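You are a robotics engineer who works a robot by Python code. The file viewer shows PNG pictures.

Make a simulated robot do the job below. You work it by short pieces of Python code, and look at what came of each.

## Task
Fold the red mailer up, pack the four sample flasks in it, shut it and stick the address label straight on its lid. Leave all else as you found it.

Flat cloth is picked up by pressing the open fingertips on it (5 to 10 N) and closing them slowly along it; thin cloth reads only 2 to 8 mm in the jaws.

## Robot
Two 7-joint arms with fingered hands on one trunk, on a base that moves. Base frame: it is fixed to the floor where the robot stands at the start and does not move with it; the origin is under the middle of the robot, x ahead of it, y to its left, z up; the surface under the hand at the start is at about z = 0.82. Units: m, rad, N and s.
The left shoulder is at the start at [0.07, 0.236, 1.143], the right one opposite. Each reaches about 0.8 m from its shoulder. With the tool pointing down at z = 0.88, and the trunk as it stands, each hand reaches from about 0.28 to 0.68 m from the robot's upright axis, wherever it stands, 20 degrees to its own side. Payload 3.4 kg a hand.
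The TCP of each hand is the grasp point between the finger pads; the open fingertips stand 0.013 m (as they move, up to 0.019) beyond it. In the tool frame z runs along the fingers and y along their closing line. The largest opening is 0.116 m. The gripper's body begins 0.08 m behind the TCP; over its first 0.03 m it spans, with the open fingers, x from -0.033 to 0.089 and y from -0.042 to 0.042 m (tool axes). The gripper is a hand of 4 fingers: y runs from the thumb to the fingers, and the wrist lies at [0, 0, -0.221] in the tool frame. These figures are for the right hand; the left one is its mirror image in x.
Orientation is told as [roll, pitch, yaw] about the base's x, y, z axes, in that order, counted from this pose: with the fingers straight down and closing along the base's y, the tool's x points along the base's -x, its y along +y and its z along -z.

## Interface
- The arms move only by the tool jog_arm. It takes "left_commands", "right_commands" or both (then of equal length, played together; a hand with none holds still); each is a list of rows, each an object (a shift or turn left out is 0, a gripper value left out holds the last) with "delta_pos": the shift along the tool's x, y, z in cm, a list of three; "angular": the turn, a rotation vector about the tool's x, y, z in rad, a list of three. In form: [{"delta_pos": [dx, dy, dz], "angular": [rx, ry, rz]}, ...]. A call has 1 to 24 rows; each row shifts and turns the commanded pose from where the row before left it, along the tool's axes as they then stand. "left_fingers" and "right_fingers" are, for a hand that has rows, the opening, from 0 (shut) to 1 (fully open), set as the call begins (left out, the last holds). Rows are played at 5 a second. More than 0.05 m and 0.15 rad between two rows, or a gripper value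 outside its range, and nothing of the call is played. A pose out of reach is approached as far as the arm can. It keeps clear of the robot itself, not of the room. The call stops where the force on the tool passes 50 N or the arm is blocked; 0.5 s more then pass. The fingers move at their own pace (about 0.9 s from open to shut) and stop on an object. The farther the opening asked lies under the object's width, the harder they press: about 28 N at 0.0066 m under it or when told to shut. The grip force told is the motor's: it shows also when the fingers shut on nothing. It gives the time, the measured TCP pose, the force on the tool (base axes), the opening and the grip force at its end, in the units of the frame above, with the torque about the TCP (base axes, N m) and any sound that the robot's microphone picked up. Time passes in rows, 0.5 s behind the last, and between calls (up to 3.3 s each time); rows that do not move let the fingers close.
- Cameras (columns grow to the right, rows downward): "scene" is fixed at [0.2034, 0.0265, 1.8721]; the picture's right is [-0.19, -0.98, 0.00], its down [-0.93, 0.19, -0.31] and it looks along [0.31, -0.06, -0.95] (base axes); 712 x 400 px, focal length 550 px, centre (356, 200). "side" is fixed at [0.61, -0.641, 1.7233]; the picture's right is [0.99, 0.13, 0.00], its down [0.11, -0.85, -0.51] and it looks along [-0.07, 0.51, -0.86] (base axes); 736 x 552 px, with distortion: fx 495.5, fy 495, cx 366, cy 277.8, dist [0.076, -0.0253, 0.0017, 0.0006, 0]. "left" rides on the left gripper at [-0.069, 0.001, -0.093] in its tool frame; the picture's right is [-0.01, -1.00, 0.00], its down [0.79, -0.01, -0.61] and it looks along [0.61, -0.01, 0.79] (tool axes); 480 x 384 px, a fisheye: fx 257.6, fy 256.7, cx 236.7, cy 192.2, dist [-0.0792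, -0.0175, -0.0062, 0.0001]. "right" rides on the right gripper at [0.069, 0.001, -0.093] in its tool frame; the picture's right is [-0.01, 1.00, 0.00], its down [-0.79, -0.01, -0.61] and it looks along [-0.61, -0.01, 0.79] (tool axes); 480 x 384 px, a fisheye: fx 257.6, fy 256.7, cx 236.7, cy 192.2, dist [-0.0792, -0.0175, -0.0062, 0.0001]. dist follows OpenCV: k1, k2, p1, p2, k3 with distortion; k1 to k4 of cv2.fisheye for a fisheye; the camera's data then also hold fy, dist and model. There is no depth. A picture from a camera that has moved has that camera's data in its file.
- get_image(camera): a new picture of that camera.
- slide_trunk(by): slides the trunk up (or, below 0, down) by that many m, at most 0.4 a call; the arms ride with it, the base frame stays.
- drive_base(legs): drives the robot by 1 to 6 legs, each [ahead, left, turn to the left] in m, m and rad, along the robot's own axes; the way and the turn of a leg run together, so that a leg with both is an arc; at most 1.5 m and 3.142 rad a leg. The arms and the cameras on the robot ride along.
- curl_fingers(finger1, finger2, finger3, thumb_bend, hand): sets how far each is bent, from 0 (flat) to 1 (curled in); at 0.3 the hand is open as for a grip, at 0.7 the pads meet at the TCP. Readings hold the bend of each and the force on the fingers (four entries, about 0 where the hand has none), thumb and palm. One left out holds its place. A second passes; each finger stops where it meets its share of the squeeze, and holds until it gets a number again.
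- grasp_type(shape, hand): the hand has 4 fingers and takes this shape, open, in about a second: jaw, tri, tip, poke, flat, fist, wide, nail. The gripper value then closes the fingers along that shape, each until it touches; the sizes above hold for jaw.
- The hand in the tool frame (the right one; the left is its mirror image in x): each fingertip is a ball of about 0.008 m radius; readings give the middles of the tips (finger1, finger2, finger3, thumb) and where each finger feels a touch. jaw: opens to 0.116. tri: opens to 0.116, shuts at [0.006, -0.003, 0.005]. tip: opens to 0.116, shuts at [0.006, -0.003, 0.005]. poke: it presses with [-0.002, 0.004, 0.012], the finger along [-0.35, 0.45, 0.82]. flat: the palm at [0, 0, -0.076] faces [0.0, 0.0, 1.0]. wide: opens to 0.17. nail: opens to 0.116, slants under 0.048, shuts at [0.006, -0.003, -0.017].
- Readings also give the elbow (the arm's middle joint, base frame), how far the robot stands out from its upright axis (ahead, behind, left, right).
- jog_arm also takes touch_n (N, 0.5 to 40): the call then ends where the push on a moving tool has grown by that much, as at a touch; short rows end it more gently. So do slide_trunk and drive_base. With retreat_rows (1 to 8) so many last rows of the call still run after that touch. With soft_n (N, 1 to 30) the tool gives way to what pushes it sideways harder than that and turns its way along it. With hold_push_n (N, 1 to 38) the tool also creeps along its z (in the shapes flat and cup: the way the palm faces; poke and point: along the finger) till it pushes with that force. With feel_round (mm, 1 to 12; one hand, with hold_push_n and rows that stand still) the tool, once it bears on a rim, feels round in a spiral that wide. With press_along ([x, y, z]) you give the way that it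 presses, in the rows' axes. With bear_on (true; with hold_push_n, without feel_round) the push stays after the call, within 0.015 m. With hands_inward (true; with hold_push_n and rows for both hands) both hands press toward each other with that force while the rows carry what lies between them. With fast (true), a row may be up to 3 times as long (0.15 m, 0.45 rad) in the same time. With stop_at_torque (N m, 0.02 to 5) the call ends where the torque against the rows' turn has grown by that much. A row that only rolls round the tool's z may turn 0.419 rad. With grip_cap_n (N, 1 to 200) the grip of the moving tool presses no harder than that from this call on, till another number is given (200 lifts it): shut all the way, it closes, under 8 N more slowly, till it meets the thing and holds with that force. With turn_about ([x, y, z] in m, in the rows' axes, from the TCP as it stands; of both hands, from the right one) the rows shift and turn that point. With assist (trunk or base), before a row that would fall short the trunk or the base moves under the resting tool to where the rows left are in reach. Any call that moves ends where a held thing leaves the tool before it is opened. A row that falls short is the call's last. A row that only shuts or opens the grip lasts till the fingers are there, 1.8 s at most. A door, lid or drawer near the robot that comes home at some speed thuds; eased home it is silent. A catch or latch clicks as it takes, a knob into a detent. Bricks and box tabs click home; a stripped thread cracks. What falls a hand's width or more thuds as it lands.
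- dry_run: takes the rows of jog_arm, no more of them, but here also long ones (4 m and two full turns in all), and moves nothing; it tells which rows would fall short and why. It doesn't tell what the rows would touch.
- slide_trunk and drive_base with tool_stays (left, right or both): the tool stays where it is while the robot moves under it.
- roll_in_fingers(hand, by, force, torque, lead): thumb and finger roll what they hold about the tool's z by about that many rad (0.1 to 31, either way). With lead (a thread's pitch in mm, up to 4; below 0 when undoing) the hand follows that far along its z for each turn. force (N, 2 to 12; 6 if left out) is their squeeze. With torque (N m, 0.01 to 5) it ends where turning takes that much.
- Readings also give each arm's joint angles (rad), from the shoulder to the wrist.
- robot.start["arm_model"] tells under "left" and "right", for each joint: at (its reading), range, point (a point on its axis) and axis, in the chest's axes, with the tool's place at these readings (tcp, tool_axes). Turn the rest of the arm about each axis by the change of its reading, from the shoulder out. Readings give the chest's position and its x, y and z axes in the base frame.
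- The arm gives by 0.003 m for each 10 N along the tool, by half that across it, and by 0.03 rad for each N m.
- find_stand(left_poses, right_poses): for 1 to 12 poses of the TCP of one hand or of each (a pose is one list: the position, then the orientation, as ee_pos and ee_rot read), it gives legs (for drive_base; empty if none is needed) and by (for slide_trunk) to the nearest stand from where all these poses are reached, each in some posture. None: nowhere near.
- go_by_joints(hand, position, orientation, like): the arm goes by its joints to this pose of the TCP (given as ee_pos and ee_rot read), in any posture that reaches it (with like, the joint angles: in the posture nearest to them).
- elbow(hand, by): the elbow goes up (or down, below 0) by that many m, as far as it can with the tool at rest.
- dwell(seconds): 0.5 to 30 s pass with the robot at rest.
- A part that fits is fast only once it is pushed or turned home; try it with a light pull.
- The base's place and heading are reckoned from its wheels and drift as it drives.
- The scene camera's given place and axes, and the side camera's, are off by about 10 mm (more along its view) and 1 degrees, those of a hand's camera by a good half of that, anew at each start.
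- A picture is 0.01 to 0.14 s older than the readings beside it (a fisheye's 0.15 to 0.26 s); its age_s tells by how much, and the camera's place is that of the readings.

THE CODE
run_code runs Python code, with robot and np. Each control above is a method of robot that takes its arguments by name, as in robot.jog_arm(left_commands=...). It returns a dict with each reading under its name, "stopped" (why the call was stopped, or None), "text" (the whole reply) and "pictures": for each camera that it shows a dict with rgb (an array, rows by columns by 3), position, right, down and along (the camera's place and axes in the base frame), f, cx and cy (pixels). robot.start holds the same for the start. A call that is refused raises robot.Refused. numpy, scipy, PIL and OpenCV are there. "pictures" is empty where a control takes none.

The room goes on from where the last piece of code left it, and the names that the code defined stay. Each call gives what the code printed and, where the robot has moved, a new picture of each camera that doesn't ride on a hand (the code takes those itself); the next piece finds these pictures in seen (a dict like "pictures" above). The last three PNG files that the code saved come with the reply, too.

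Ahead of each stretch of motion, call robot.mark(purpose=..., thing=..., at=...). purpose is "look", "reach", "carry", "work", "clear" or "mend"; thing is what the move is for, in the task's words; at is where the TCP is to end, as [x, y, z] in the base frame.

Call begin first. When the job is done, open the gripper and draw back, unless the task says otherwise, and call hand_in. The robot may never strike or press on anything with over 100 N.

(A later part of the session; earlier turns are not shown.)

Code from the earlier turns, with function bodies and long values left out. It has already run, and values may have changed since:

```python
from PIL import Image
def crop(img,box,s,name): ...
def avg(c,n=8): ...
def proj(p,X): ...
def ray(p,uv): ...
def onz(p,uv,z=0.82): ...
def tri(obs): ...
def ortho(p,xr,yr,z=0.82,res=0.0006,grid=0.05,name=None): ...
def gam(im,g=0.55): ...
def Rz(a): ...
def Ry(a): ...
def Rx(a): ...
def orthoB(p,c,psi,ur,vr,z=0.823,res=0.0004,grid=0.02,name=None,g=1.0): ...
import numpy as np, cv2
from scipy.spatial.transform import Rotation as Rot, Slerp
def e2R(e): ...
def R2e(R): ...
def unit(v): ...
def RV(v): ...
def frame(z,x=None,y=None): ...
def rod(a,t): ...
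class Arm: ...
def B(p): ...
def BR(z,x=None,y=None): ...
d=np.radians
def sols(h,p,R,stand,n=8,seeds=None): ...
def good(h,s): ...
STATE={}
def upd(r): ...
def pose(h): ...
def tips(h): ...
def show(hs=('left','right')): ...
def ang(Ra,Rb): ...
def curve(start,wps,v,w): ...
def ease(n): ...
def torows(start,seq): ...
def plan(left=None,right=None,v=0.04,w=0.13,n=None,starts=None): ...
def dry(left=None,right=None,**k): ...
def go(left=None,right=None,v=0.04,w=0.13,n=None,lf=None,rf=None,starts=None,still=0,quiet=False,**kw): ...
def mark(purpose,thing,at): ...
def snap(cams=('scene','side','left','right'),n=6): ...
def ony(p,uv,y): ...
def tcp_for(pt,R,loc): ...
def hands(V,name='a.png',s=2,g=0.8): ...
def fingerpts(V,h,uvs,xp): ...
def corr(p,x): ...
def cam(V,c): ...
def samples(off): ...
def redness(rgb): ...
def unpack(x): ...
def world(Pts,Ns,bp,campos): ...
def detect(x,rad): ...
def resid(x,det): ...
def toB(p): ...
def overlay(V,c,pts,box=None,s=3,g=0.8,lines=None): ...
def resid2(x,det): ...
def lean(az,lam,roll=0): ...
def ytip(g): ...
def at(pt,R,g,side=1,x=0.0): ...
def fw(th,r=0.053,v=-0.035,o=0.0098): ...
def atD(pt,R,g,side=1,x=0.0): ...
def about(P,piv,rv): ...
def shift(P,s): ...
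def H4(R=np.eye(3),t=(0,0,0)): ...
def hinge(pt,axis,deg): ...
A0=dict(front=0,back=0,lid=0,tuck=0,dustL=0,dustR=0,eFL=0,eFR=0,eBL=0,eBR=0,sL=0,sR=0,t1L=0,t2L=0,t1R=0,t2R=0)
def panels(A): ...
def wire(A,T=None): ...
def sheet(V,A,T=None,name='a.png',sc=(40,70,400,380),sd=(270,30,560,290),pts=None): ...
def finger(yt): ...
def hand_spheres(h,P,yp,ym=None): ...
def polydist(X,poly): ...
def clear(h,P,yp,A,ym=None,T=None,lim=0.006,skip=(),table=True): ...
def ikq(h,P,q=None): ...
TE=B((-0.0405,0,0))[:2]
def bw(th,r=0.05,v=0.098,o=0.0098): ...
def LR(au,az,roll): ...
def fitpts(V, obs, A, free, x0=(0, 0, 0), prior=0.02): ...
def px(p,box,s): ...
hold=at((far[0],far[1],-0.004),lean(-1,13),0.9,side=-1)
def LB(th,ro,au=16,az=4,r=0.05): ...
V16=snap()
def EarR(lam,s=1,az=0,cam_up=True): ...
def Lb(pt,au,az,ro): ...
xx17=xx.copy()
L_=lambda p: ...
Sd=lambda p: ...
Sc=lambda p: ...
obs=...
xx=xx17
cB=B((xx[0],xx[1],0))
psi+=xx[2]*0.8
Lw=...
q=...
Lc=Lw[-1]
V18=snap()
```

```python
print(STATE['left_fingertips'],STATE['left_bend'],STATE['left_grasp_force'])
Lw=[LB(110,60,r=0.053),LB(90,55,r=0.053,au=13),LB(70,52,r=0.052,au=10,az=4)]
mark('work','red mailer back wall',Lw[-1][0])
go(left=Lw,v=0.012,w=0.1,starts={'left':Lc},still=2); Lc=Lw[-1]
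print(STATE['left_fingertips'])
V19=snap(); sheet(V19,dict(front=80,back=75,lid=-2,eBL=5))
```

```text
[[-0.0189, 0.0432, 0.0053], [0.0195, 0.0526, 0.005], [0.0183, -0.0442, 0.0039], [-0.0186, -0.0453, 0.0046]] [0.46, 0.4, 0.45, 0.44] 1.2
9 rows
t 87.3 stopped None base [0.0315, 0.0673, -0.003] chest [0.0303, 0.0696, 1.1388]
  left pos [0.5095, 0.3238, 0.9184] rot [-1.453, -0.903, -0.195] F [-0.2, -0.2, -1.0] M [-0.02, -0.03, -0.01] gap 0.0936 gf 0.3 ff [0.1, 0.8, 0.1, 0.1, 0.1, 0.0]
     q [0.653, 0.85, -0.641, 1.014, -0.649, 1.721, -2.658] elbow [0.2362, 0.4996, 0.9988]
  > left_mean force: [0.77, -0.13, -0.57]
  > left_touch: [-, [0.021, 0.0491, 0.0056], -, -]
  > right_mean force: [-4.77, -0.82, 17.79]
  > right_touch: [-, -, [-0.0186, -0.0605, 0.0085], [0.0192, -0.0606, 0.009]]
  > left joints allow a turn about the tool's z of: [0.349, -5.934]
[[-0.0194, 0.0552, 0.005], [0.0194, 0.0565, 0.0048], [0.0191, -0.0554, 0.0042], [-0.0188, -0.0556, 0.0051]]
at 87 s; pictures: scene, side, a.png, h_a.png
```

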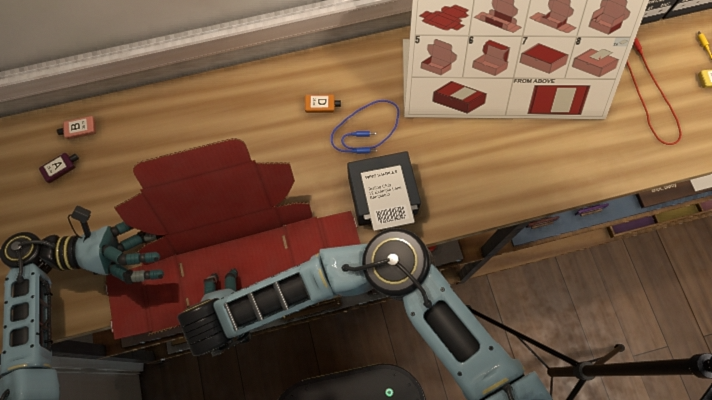

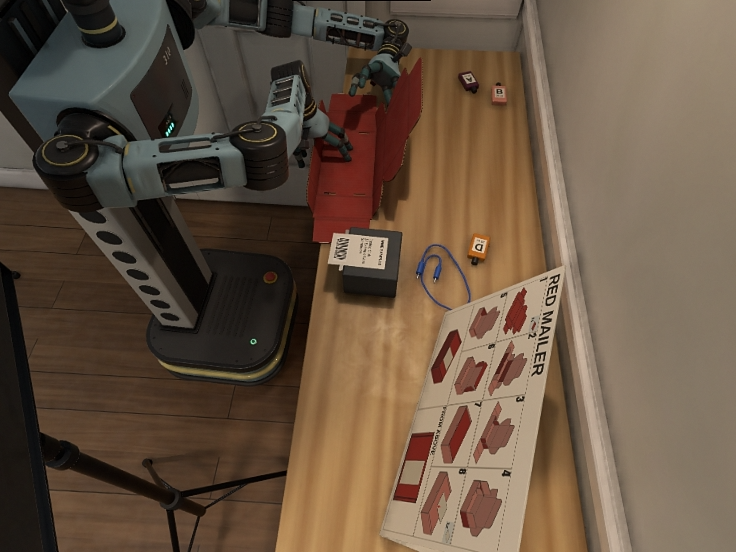

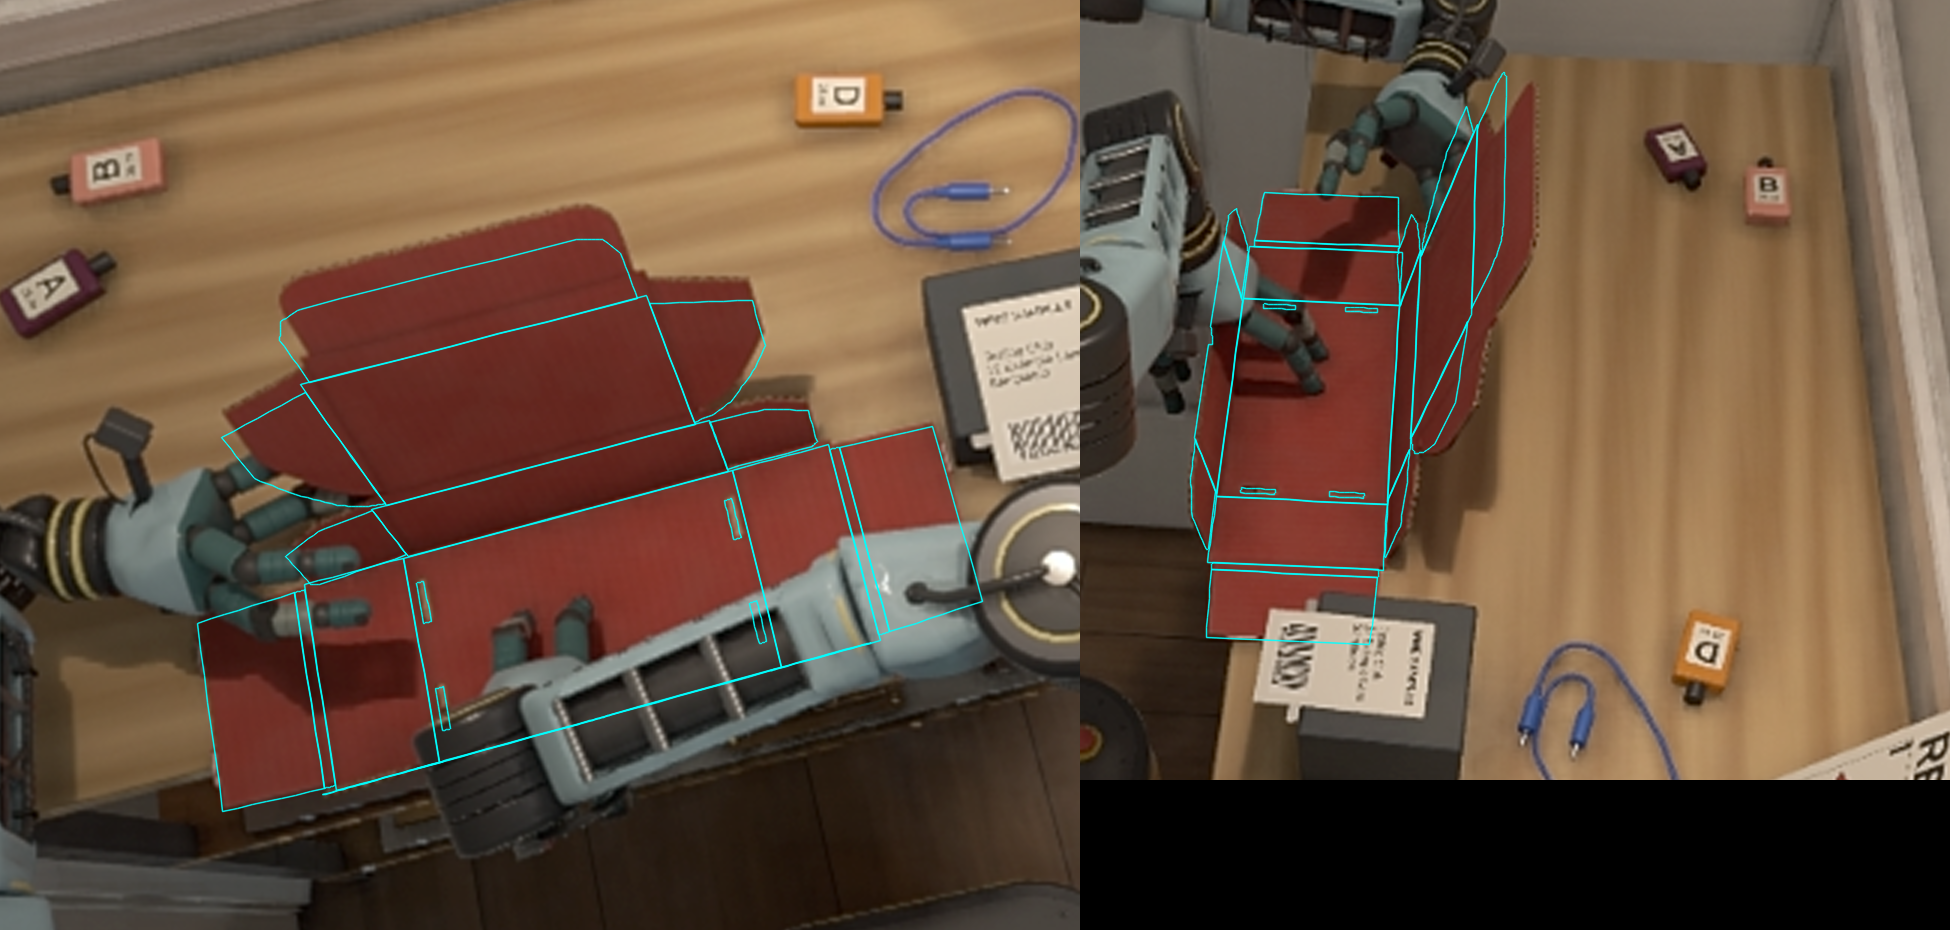

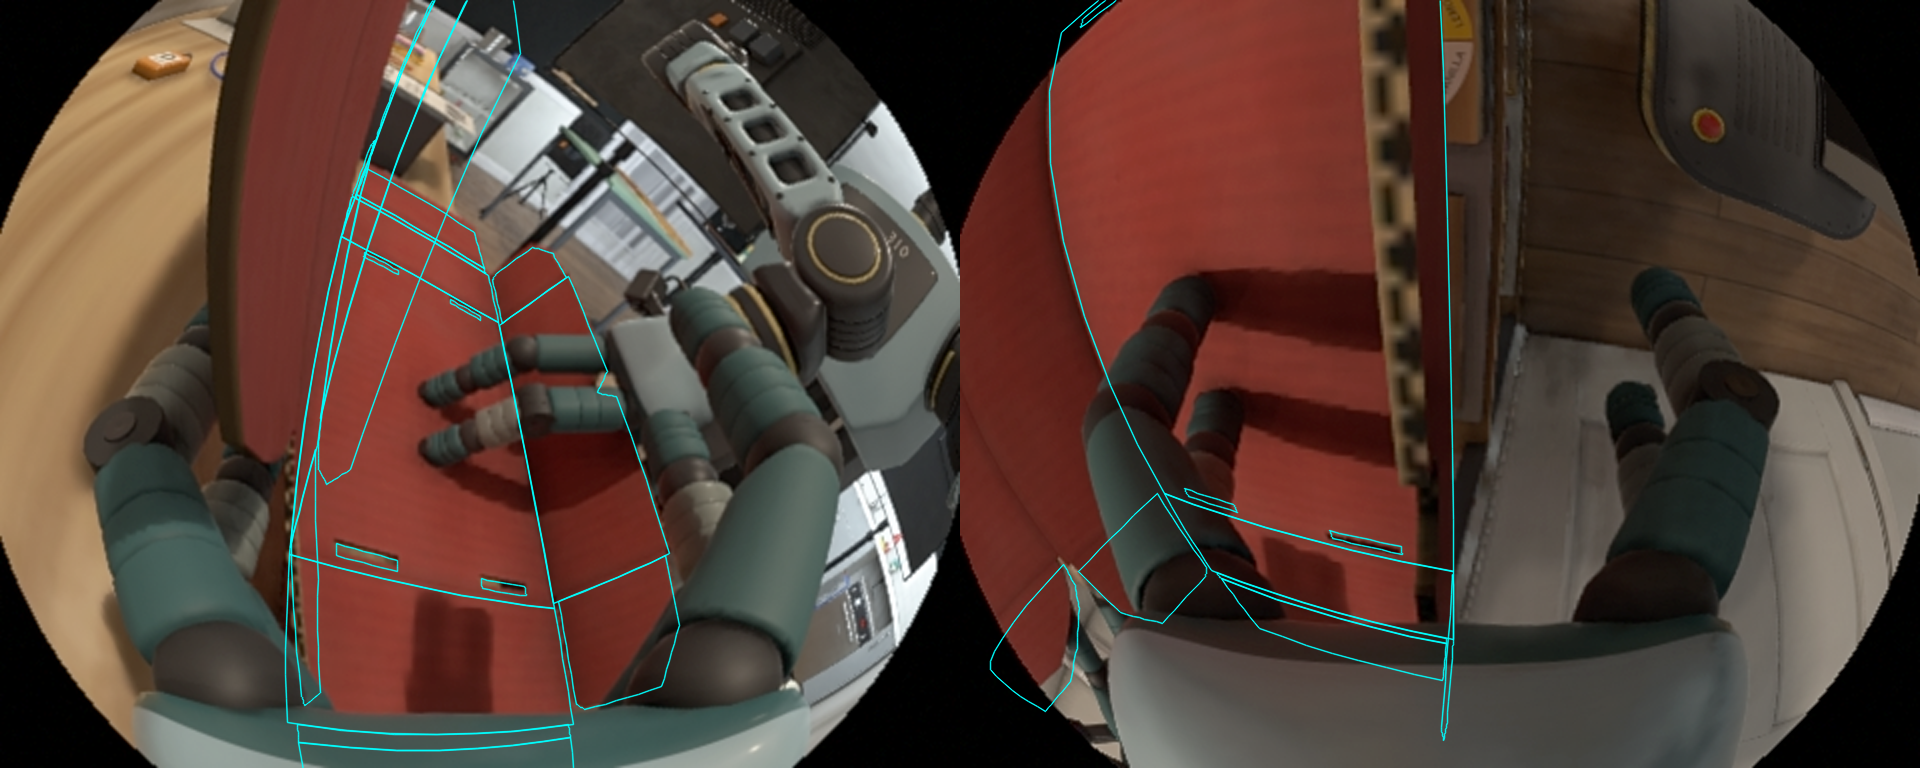

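```python
Lw=[Lb(bw(56,v=0.108),8,6,50),Lb(bw(52,v=0.155),6,15,54),Lb((0.103,0.197,0.045),4,32,64),(B((0.015,0.20,0.07)),EarR(42)@Rz(d(-6)))]
mark('reach','red mailer left ears',Lw[-1][0])
go(left=Lw,v=0.025,w=0.12,starts={'left':Lc})
V20=snap(); sheet(V20,dict(front=80,back=63,lid=-2.3,eBL=7))
```

```text
10 rows
t 89.9 stopped None base [0.0315, 0.0673, -0.003] chest [0.0307, 0.0705, 1.1392]
  left pos [0.4532, 0.4131, 0.8937] rot [-0.094, -0.724, -1.356] F [-0.8, -0.3, 0.2] M [0.01, 0.0, 0.04] gap 0.094 gf 0.0 ff [0.0, 0.0, 0.0, 0.0, 0.0, 0.0]
     q [0.504, 1.464, -0.67, 1.653, -0.941, 1.307, -2.972] elbow [0.1434, 0.5741, 1.1096]
  > right_touch: [-, -, [-0.0196, -0.0621, 0.0082], [0.0196, -0.063, 0.0092]]
  > left joints allow a turn about the tool's z of: [0.0, -5.934]
at 90 s; pictures: scene, side, a.png, h_a.png
```

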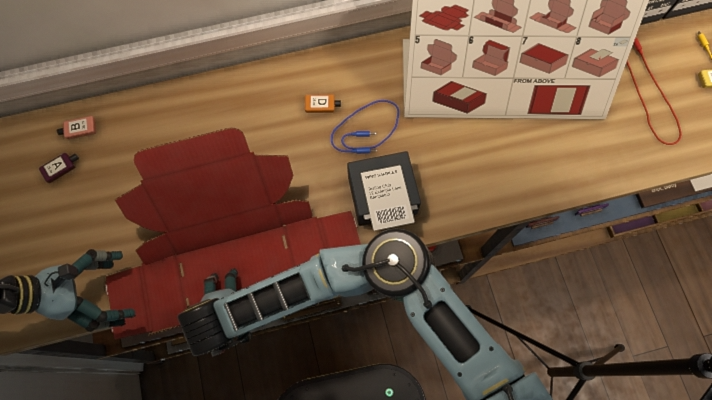

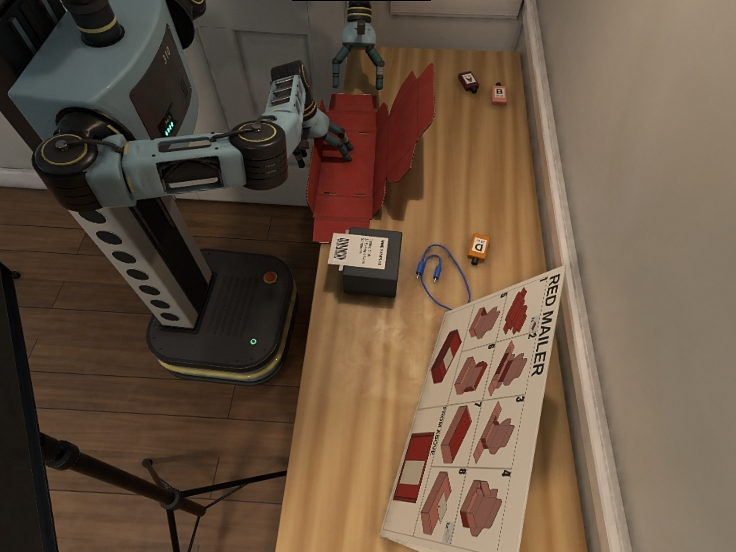

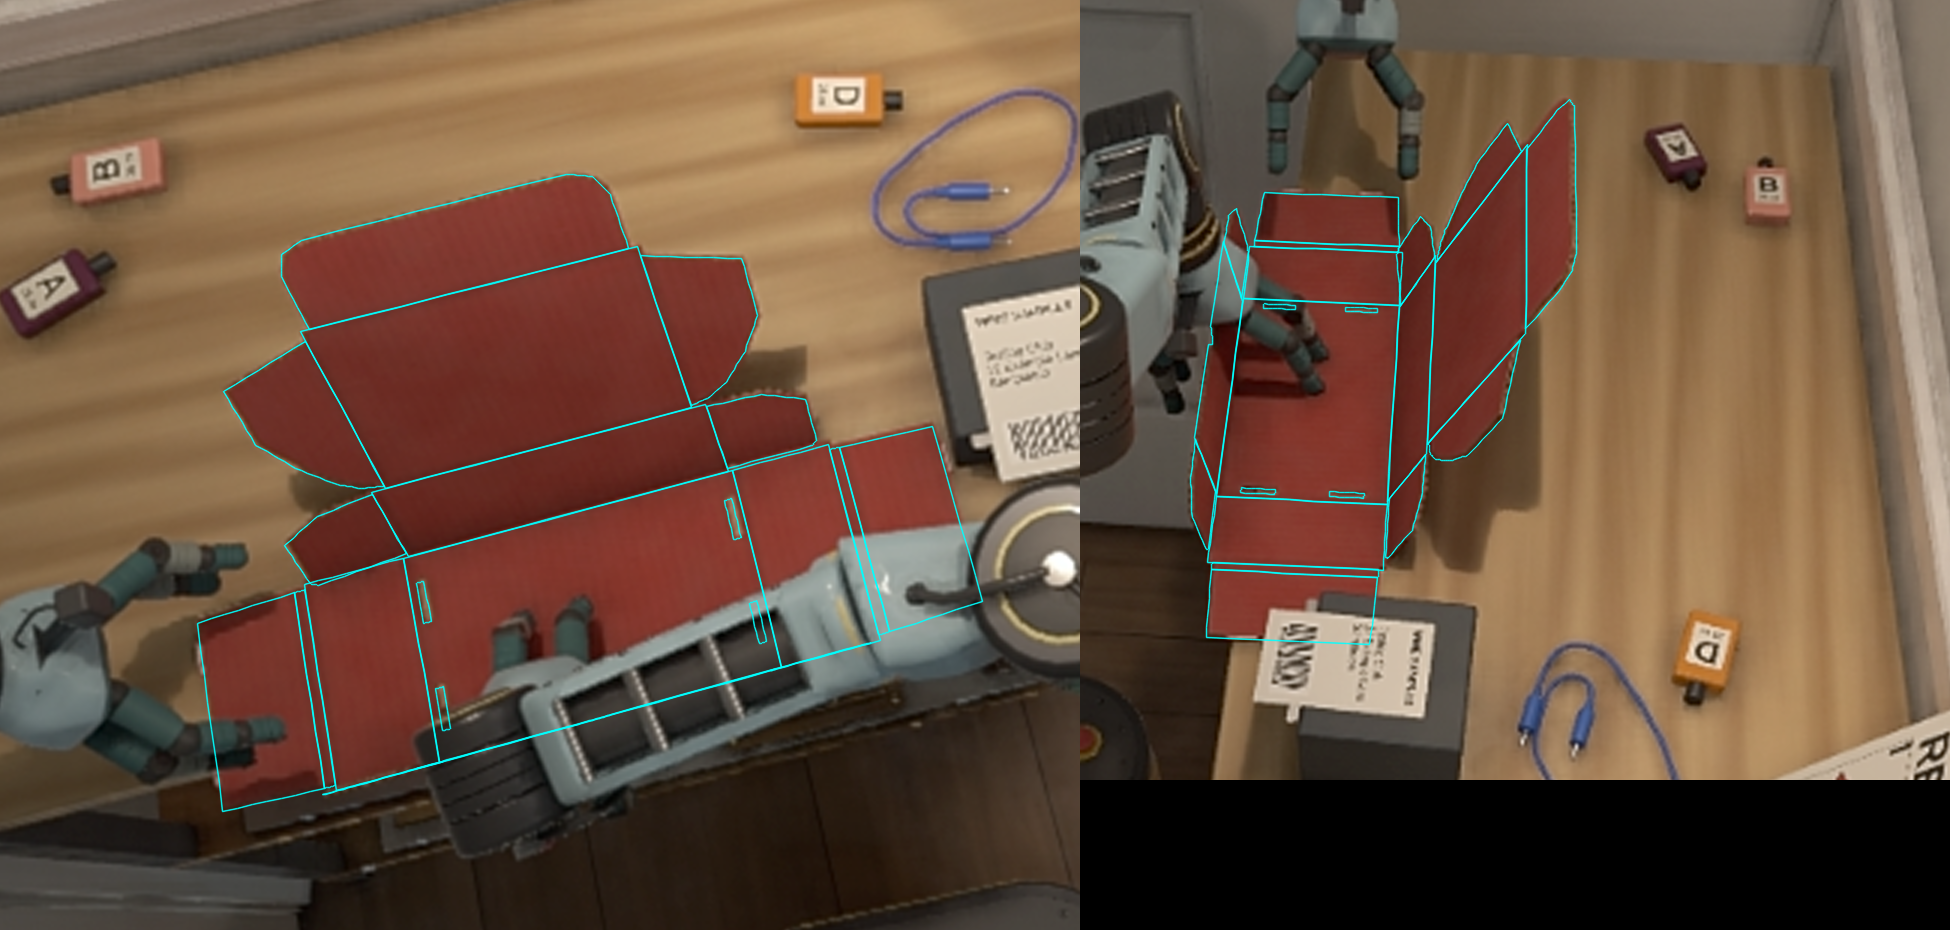

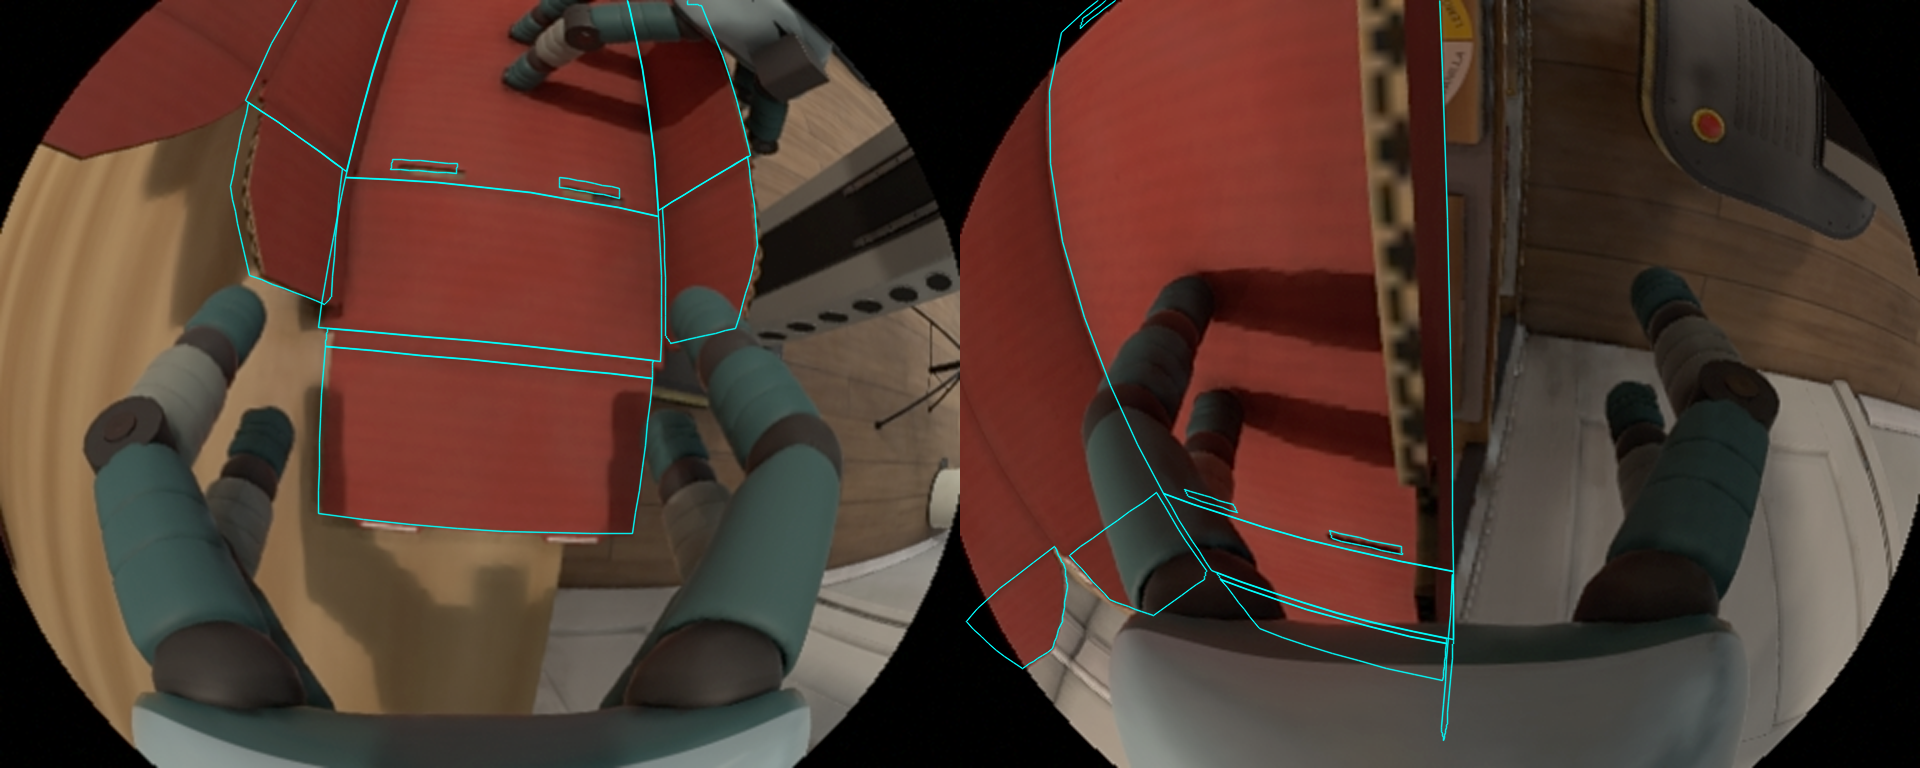

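```python
import inspect
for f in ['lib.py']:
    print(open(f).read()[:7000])
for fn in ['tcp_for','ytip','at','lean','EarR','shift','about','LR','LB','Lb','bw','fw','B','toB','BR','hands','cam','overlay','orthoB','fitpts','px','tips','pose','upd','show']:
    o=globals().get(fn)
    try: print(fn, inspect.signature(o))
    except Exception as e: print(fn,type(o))
print(cB,psi,TE,hold)
print(STATE['text'])
V=snap()
A=dict(front=80,back=63,lid=-2,eBL=7)
sheet(V,A)
Image.fromarray(V['scene']['rgb'].astype(np.uint8) if isinstance(V['scene'],dict) else V['scene']).save('s.png')
```

```text
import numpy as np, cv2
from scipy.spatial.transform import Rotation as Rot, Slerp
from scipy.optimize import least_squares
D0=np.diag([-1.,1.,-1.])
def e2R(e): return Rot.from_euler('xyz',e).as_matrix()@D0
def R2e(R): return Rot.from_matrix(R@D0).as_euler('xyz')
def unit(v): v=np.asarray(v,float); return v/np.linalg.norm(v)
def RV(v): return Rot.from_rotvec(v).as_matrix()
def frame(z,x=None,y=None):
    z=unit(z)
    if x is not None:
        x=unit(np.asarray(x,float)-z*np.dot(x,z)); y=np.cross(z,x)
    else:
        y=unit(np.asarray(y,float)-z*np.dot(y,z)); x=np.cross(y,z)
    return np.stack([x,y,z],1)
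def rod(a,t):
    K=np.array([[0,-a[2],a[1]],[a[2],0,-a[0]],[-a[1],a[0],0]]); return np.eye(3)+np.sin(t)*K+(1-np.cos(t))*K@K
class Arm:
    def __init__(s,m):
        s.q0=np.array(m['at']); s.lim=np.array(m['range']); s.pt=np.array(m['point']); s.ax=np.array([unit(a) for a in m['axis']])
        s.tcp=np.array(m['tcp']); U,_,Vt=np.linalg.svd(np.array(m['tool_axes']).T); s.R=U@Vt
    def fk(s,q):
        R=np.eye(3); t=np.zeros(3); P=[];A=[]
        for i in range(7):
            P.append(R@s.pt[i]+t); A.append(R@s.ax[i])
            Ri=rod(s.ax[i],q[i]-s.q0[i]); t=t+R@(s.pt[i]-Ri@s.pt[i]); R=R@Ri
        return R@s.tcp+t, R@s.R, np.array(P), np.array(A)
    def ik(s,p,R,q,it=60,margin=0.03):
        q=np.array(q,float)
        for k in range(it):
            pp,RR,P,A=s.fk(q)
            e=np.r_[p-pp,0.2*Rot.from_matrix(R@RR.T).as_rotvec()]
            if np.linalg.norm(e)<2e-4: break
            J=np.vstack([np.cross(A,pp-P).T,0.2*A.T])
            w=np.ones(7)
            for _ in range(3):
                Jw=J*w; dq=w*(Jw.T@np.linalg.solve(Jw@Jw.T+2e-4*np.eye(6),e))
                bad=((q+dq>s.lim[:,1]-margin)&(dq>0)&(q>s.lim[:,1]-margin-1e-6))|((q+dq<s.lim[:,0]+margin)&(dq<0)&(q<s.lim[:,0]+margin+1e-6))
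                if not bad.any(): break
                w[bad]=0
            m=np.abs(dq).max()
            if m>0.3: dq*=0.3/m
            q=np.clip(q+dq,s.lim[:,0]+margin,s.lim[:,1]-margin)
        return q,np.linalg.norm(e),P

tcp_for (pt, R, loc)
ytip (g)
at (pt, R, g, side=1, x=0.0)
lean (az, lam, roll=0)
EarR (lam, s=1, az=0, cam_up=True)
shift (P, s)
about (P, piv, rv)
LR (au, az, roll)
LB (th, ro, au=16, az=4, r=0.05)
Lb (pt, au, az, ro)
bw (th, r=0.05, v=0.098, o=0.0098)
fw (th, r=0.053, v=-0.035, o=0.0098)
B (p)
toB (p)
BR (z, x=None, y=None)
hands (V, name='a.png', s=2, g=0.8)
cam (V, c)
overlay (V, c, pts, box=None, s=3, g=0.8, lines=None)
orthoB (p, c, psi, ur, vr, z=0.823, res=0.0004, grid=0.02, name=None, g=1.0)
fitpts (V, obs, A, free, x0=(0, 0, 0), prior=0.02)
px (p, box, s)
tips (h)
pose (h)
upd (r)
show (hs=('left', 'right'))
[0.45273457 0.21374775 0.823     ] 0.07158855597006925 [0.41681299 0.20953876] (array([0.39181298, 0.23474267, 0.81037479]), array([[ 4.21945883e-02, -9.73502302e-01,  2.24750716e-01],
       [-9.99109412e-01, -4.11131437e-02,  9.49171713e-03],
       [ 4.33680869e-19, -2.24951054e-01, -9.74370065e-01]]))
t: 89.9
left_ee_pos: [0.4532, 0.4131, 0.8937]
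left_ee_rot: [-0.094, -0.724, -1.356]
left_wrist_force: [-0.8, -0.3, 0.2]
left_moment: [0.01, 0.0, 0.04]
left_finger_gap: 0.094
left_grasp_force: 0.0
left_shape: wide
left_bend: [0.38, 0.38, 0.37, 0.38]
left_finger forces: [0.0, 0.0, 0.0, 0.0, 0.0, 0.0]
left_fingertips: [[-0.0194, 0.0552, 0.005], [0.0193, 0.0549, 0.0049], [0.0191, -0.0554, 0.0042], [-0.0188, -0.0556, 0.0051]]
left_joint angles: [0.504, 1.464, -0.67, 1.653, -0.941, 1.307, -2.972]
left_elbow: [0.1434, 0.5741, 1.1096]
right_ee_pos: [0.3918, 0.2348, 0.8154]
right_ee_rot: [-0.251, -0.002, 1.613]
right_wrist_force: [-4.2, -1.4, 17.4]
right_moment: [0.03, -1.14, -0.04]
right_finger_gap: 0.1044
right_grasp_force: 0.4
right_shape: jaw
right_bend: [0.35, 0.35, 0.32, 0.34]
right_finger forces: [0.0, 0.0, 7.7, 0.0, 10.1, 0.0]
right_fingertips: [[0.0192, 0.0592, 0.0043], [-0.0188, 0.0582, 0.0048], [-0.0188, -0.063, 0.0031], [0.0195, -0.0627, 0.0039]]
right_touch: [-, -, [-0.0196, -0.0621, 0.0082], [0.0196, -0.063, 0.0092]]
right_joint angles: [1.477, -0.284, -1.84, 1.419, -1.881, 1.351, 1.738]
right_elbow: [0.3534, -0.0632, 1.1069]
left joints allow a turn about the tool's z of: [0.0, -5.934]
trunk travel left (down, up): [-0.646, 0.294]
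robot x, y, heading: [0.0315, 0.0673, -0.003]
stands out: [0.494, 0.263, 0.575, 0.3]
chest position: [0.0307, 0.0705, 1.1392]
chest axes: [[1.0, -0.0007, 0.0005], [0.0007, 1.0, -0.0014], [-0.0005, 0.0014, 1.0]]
at 90 s; pictures: a.png, h_a.png, s.png
```

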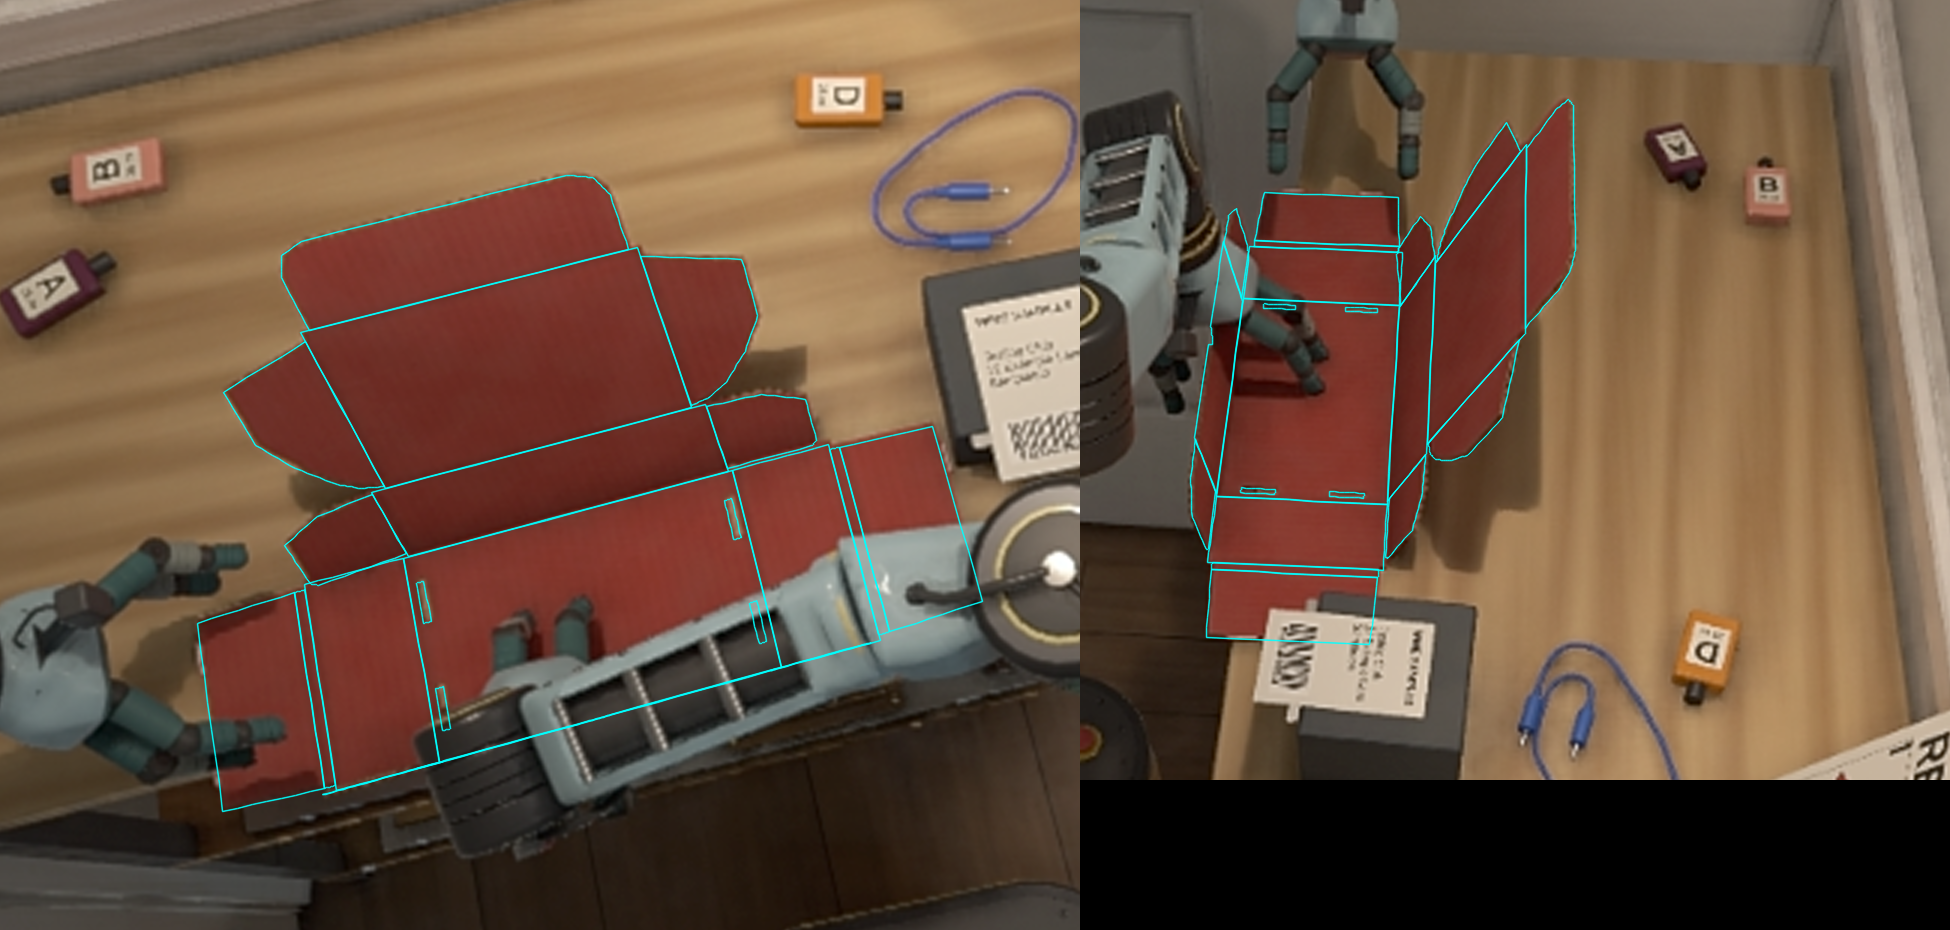

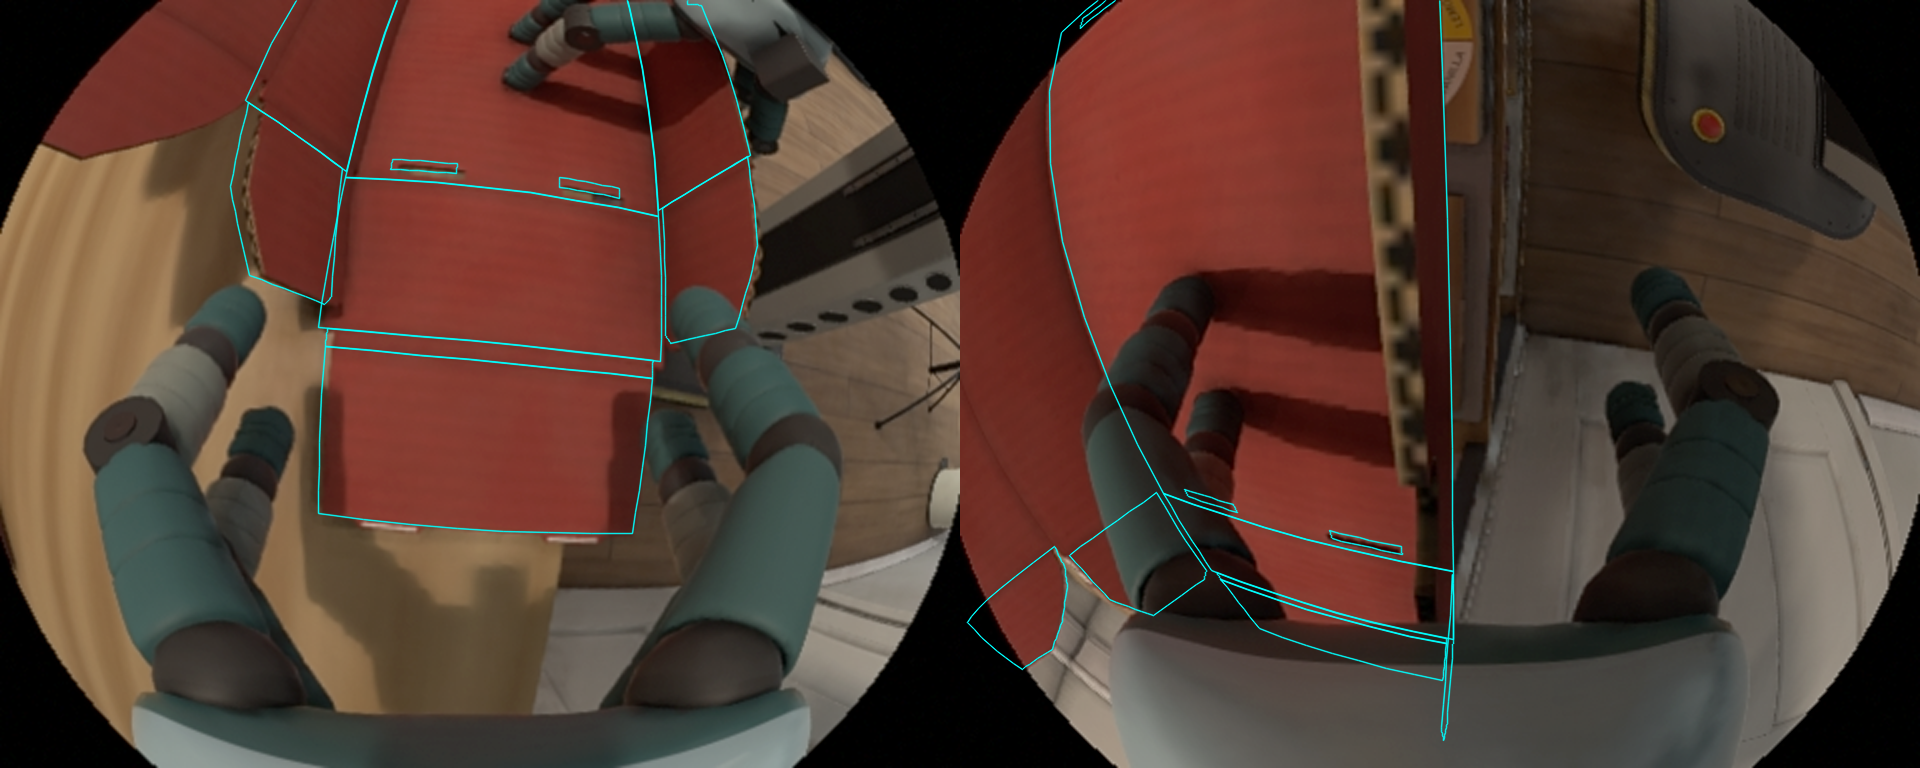

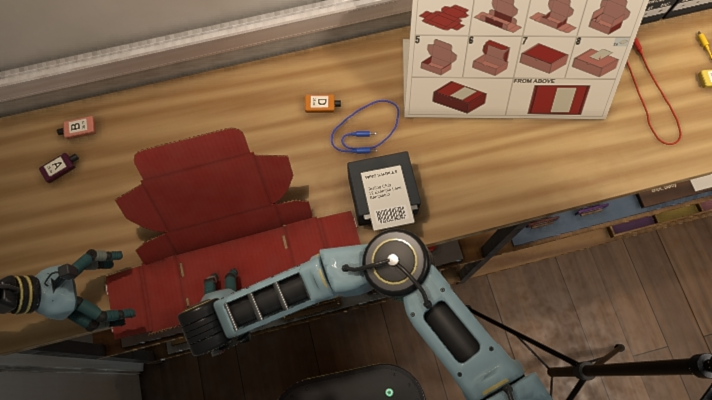

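```python
src=r'''
from scipy.optimize import least_squares
def finger(yt):
    b=np.array([0.025,-0.076]); zt=min(0.005,-0.076+np.sqrt(max(0.0935**2-(yt-0.025)**2,0))); t=np.array([yt,zt]); L1,L2=0.0425,0.0495
    dd=np.linalg.norm(t-b); a=(L1**2-L2**2+dd**2)/(2*dd); hh=np.sqrt(max(L1**2-a*a,0)); e=(t-b)/dd
    k=b+a*e+hh*np.array([e[1],-e[0]])
    if k[0]>0.0505 and yt<0.07: k=np.array([0.0505,-0.042])
    return b,k,t
def pdist(X,poly):
    # X (n,3), poly (m,3) open, convex or nearly; unsigned distance to the mid-surface
    o=poly[0]; e1=unit(poly[1]-poly[0]); n=unit(np.cross(poly[1]-poly[0],poly[-1]-poly[0])); e2=np.cross(n,e1)
    q=np.c_[(X-o)@e1,(X-o)@e2]; h=(X-o)@n; Q=np.c_[(poly-o)@e1,(poly-o)@e2]
    E=np.roll(Q,-1,0)-Q; W=q[:,None]-Q[None]; t=np.clip((W*E).sum(2)/(E*E).sum(1),0,1)
    d2=np.linalg.norm(W-t[...,None]*E,axis=2).min(1); cr=E[:,0]*W[...,1]-E[:,1]*W[...,0]
    ins=(cr>=0).all(1)|(cr<=0).all(1); d2[ins]=0
    return np.hypot(d2,h)
def polysB(A):
    o={}
    for n,(M,P) in panels(A).items():
        if n.startswith('slot'): continue
        if n=='front': P=P[[0,1,5,6]]
        o[n]=P@M[:3,:3].T+M[:3,3]
    return o
KL=dict(front=.212,back=.212,lid=.194,tuck=.184,dustL=.12,dustR=.12,eFL=.059,eFR=.059,eBL=.059,eBR=.059,sL=.134,sR=.134,t1L=.127,t2L=.127,t1R=.127,t2R=.127)
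def sph_B(h,P,yp,ym=None):
    X,r,N=hand_spheres(h,P,yp,ym); return (X-cB)@Rz(psi),r,N
def qsim(frames,A,rest,free,touch,extra=None,yld=60,hi=None,every=1,show_=True,kc=8.):
    A={**A0,**A}; rest={**A0,**rest}; hi=hi or {}; out=[]
    k=np.array([KL[f]*0.003/0.212*57.3 for f in free])
    for i,(X,r,N) in enumerate(frames):
        def res(x,det=False):
            a={**A,**dict(zip(free,np.degrees(x)))}; Pn=polysB(a); R_=[np.sqrt(k)*(x-np.radians([rest[f] for f in free]))]; info=[]
            for n in touch:
                pen=np.maximum(r+0.0015-pdist(X,Pn[n]),0); R_.append(np.sqrt(kc*1000)*pen)
                if det and pen.max()>0: info.append('%s-%s %.1fN'%(N[pen.argmax()],n,kc*1000*pen.sum()))
            if extra: 
                e=extra(a,Pn); R_.append(np.sqrt(kc*1000)*e)
                if det and e.max()>1e-6: info.append('X%d %.1fN'%(e.argmax(),kc*1000*e.max()))
            return info if det else np.concatenate(R_)
        x0=np.radians([A[f] for f in free]); lo=x0-np.radians(7); up=np.minimum(x0+np.radians(9),np.radians([hi.get(f,170) for f in free])+1e-6)
        x=least_squares(res,np.minimum(x0,up-1e-7),bounds=(lo,up),max_nfev=40,diff_step=None).x
        A.update(zip(free,np.degrees(x)))
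        for f in free: rest[f]=float(np.clip(rest[f],A[f]-yld,A[f]+yld))
        out.append(dict(A))
        if show_ and (i%every==0 or i==len(frames)-1): print(i,' '.join('%s=%.0f'%(f,A[f]) for f in free),'|',', '.join(res(x,True)))
    return out,rest
def frames_of(h,keys,step=0.002):
    F=[]
    for (Pa,ya),(Pb,yb) in zip(keys[:-1],keys[1:]):
        n=int(max(np.linalg.norm(Pb[0]-Pa[0])+0.06*ang(Pa[1],Pb[1])+abs(ya-yb),step)/step)+1
        sl=Slerp([0,1],Rot.from_matrix([Pa[1],Pb[1]]))
        for t in np.arange(1,n+1)/n: F.append(sph_B(h,(Pa[0]+(Pb[0]-Pa[0])*t,sl(t).as_matrix()),ya+(yb-ya)*t))
    return F
'''
open('lib5.py','w').write(src); exec(src)
import time
RL=pose('left')[1]
print(np.round(Rz(psi).T@RL,3))
print(np.round([toB(t) for t in tips('left')],4))
print(np.round([toB(t) for t in tips('right')],4))
def earpose(u,v,z,R):  # midpoint of the upper tips (at depth 0.005) at box point
    return (B([u,v,z])-R@np.array([-0.019,0,0.005]),R)
def earfloor(names): return lambda a,Pn: np.concatenate([np.maximum(0.0005-Pn[n][:,2],0) for n in names])
R=RL
keys=[(pose('left'),0.055),(earpose(0.012,0.142,0.030,R),0.094)]
for P,y in keys: 
    X,r,N=sph_B('left',P,y); print([ (n,np.round(X[i],4)) for i,n in enumerate(N) if n.endswith('t') and len(n)==3]); print(clear('left',P,y,A))
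```

```text
[[-0.107  0.994  0.001]
 [ 0.741  0.081 -0.666]
 [-0.662 -0.07  -0.746]]
[[ 0.0717  0.1855  0.0759]
 [ 0.0673  0.2143  0.0504]
 [-0.0424  0.2057  0.0588]
 [-0.0385  0.177   0.0833]]
[[-0.1161  0.0079 -0.0265]
 [-0.1139  0.0458 -0.0267]
 [ 0.003   0.0423  0.0051]
 [ 0.0018  0.004   0.0042]]
[(np.str_('f1t'), array([0.0714, 0.1858, 0.0757])), (np.str_('f2t'), array([0.0674, 0.214 , 0.0505])), (np.str_('f3t'), array([-0.042 ,  0.2051,  0.0583])), (np.str_('tht'), array([-0.0379,  0.177 ,  0.0834]))]

[(np.str_('f1t'), array([0.1054, 0.1615, 0.0367])), (np.str_('f2t'), array([0.1014, 0.1897, 0.0116])), (np.str_('f3t'), array([-0.0855,  0.1745,  0.0248])), (np.str_('tht'), array([-0.0815,  0.1464,  0.05  ]))]
f3d-eFL:5 thd-eFL:-4 tht-eFL:-4 f1d-eBL:1
at 90 s; pictures: none, as the robot has not moved
```

```python
def earR(lam,roll,s=1):
    y=np.array([np.cos(d(roll)),0,-np.sin(d(roll))]); z=np.array([0,-s*np.sin(d(lam)),-np.cos(d(lam))]); z=unit(z-y*(z@y))
    return Rz(psi)@frame(z,y=y)
R=earR(36,3)
K1=earpose(0.012,0.138,0.0335,R)
K2=earpose(0.010,0.138,0.036,R)
K3=earpose(0.006,0.105,0.036,R)
K4=earpose(0.006,0.075,0.036,R)
q=None
for P in (K1,K2,K3,K4):
    q,e,el,wr=ikq('left',P,q); print(np.round(q,2),round(e,4),np.round(el,3),np.round(wr,3))
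A=dict(front=80,back=63,lid=-2,eBL=7)
print('K1',clear('left',K1,0.094,A))
X,r,N=sph_B('left',K1,0.094); print([ (str(n),np.round(X[i],4)) for i,n in enumerate(N) if n.endswith('t') and len(n)==3])
F=frames_of('left',[(K1,0.094),(K1,0.075),(K2,0.05),(K3,0.05),(K4,0.05)])
out,rest=qsim(F,A,A,['front','eFL','back','eBL'],['eFL','eBL','front','back'],earfloor(['eFL','eBL']),every=3,hi=dict(front=135,back=135))
print(rest)
```

```text
[ 0.52  1.33 -0.72  1.72 -1.18  1.28 -2.88] 0.0002 [0.159 0.567 1.077] [0.453 0.501 1.028]
[ 0.52  1.34 -0.72  1.73 -1.18  1.27 -2.88] 0.0 [0.158 0.567 1.079] [0.451 0.501 1.031]
[ 0.54  1.3  -0.73  1.81 -1.23  1.24 -2.77] 0.0 [0.163 0.564 1.072] [0.449 0.468 1.031]
[ 0.56  1.24 -0.75  1.85 -1.3   1.23 -2.68] 0.0 [0.173 0.558 1.06 ] [0.452 0.438 1.031]
K1 thd-eFL:-1 tht-eFL:-5 f1d-eBL:-0
[('f1t', array([0.1066, 0.1485, 0.043 ])), ('f2t', array([0.1055, 0.1793, 0.0207])), ('f3t', array([-0.0823,  0.1793,  0.0306])), ('tht', array([-0.0811,  0.1485,  0.0529]))]
0 front=86 eFL=-1 back=64 eBL=11 | thd-eFL 52.3N, f1d-eBL 0.2N
3 front=86 eFL=0 back=67 eBL=19 | tht-eFL 82.1N, f1d-eBL 0.4N
6 front=87 eFL=6 back=68 eBL=25 | tht-eFL 101.8N, f1d-eBL 0.3N
9 front=81 eFL=10 back=69 eBL=29 | tht-eFL 64.5N, f1d-eBL 0.5N
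12 front=70 eFL=20 back=70 eBL=32 | tht-eFL 2.4N, f1d-eBL 0.5N
15 front=75 eFL=22 back=69 eBL=31 | f3t-eFL 1.6N, f1d-eBL 0.4N
18 front=79 eFL=25 back=69 eBL=34 | f3t-eFL 0.8N, f1d-eBL 0.5N
21 front=81 eFL=27 back=69 eBL=39 | f3t-eFL 0.5N, f1t-eBL 0.8N
24 front=80 eFL=29 back=69 eBL=45 | f3t-eFL 0.7N, f1t-eBL 0.9N
27 front=77 eFL=35 back=71 eBL=53 | f3t-eFL 1.3N, f1t-eBL 1.2N
30 front=77 eFL=38 back=71 eBL=63 | f3t-eFL 1.4N, f1t-eBL 1.8N
33 front=77 eFL=41 back=68 eBL=77 | f3t-eFL 1.8N, f1t-eBL 2.2N
36 front=76 eFL=45 back=63 eBL=91 | f3t-eFL 2.2N, f1t-eBL 2.2N
39 front=75 eFL=50 back=59 eBL=104 | f3t-eFL 2.6N, f1t-eBL 2.1N
42 front=73 eFL=57 back=57 eBL=115 | f3t-eFL 5.1N, f1t-eBL 2.0N
45 front=68 eFL=65 back=55 eBL=124 | f3t-eFL 8.8N, f1t-eBL 1.8N
48 front=67 eFL=72 back=55 eBL=132 | f3t-eFL 30.3N, f1t-eBL 1.7N
51 front=72 eFL=79 back=55 eBL=139 | f3t-eFL 55.9N, f1t-eBL 1.5N
54 front=86 eFL=91 back=55 eBL=145 | f3t-eFL 62.2N, f1t-eBL 1.4N
57 front=92 eFL=108 back=55 eBL=150 | f3t-eFL 49.0N, f1t-eBL 1.2N, X1 8.0N
{'front': 80.0, 'back': 63.0, 'lid': -2, 'tuck': 0, 'dustL': 0, 'dustR': 0, 'eFL': 48.210114271521064, 'eFR': 0, 'eBL': 89.57345426423655, 'eBR': 0, 'sL': 0, 'sR': 0, 't1L': 0, 't2L': 0, 't1R': 0, 't2R': 0}
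at 90 s; pictures: none, as the robot has not moved
```

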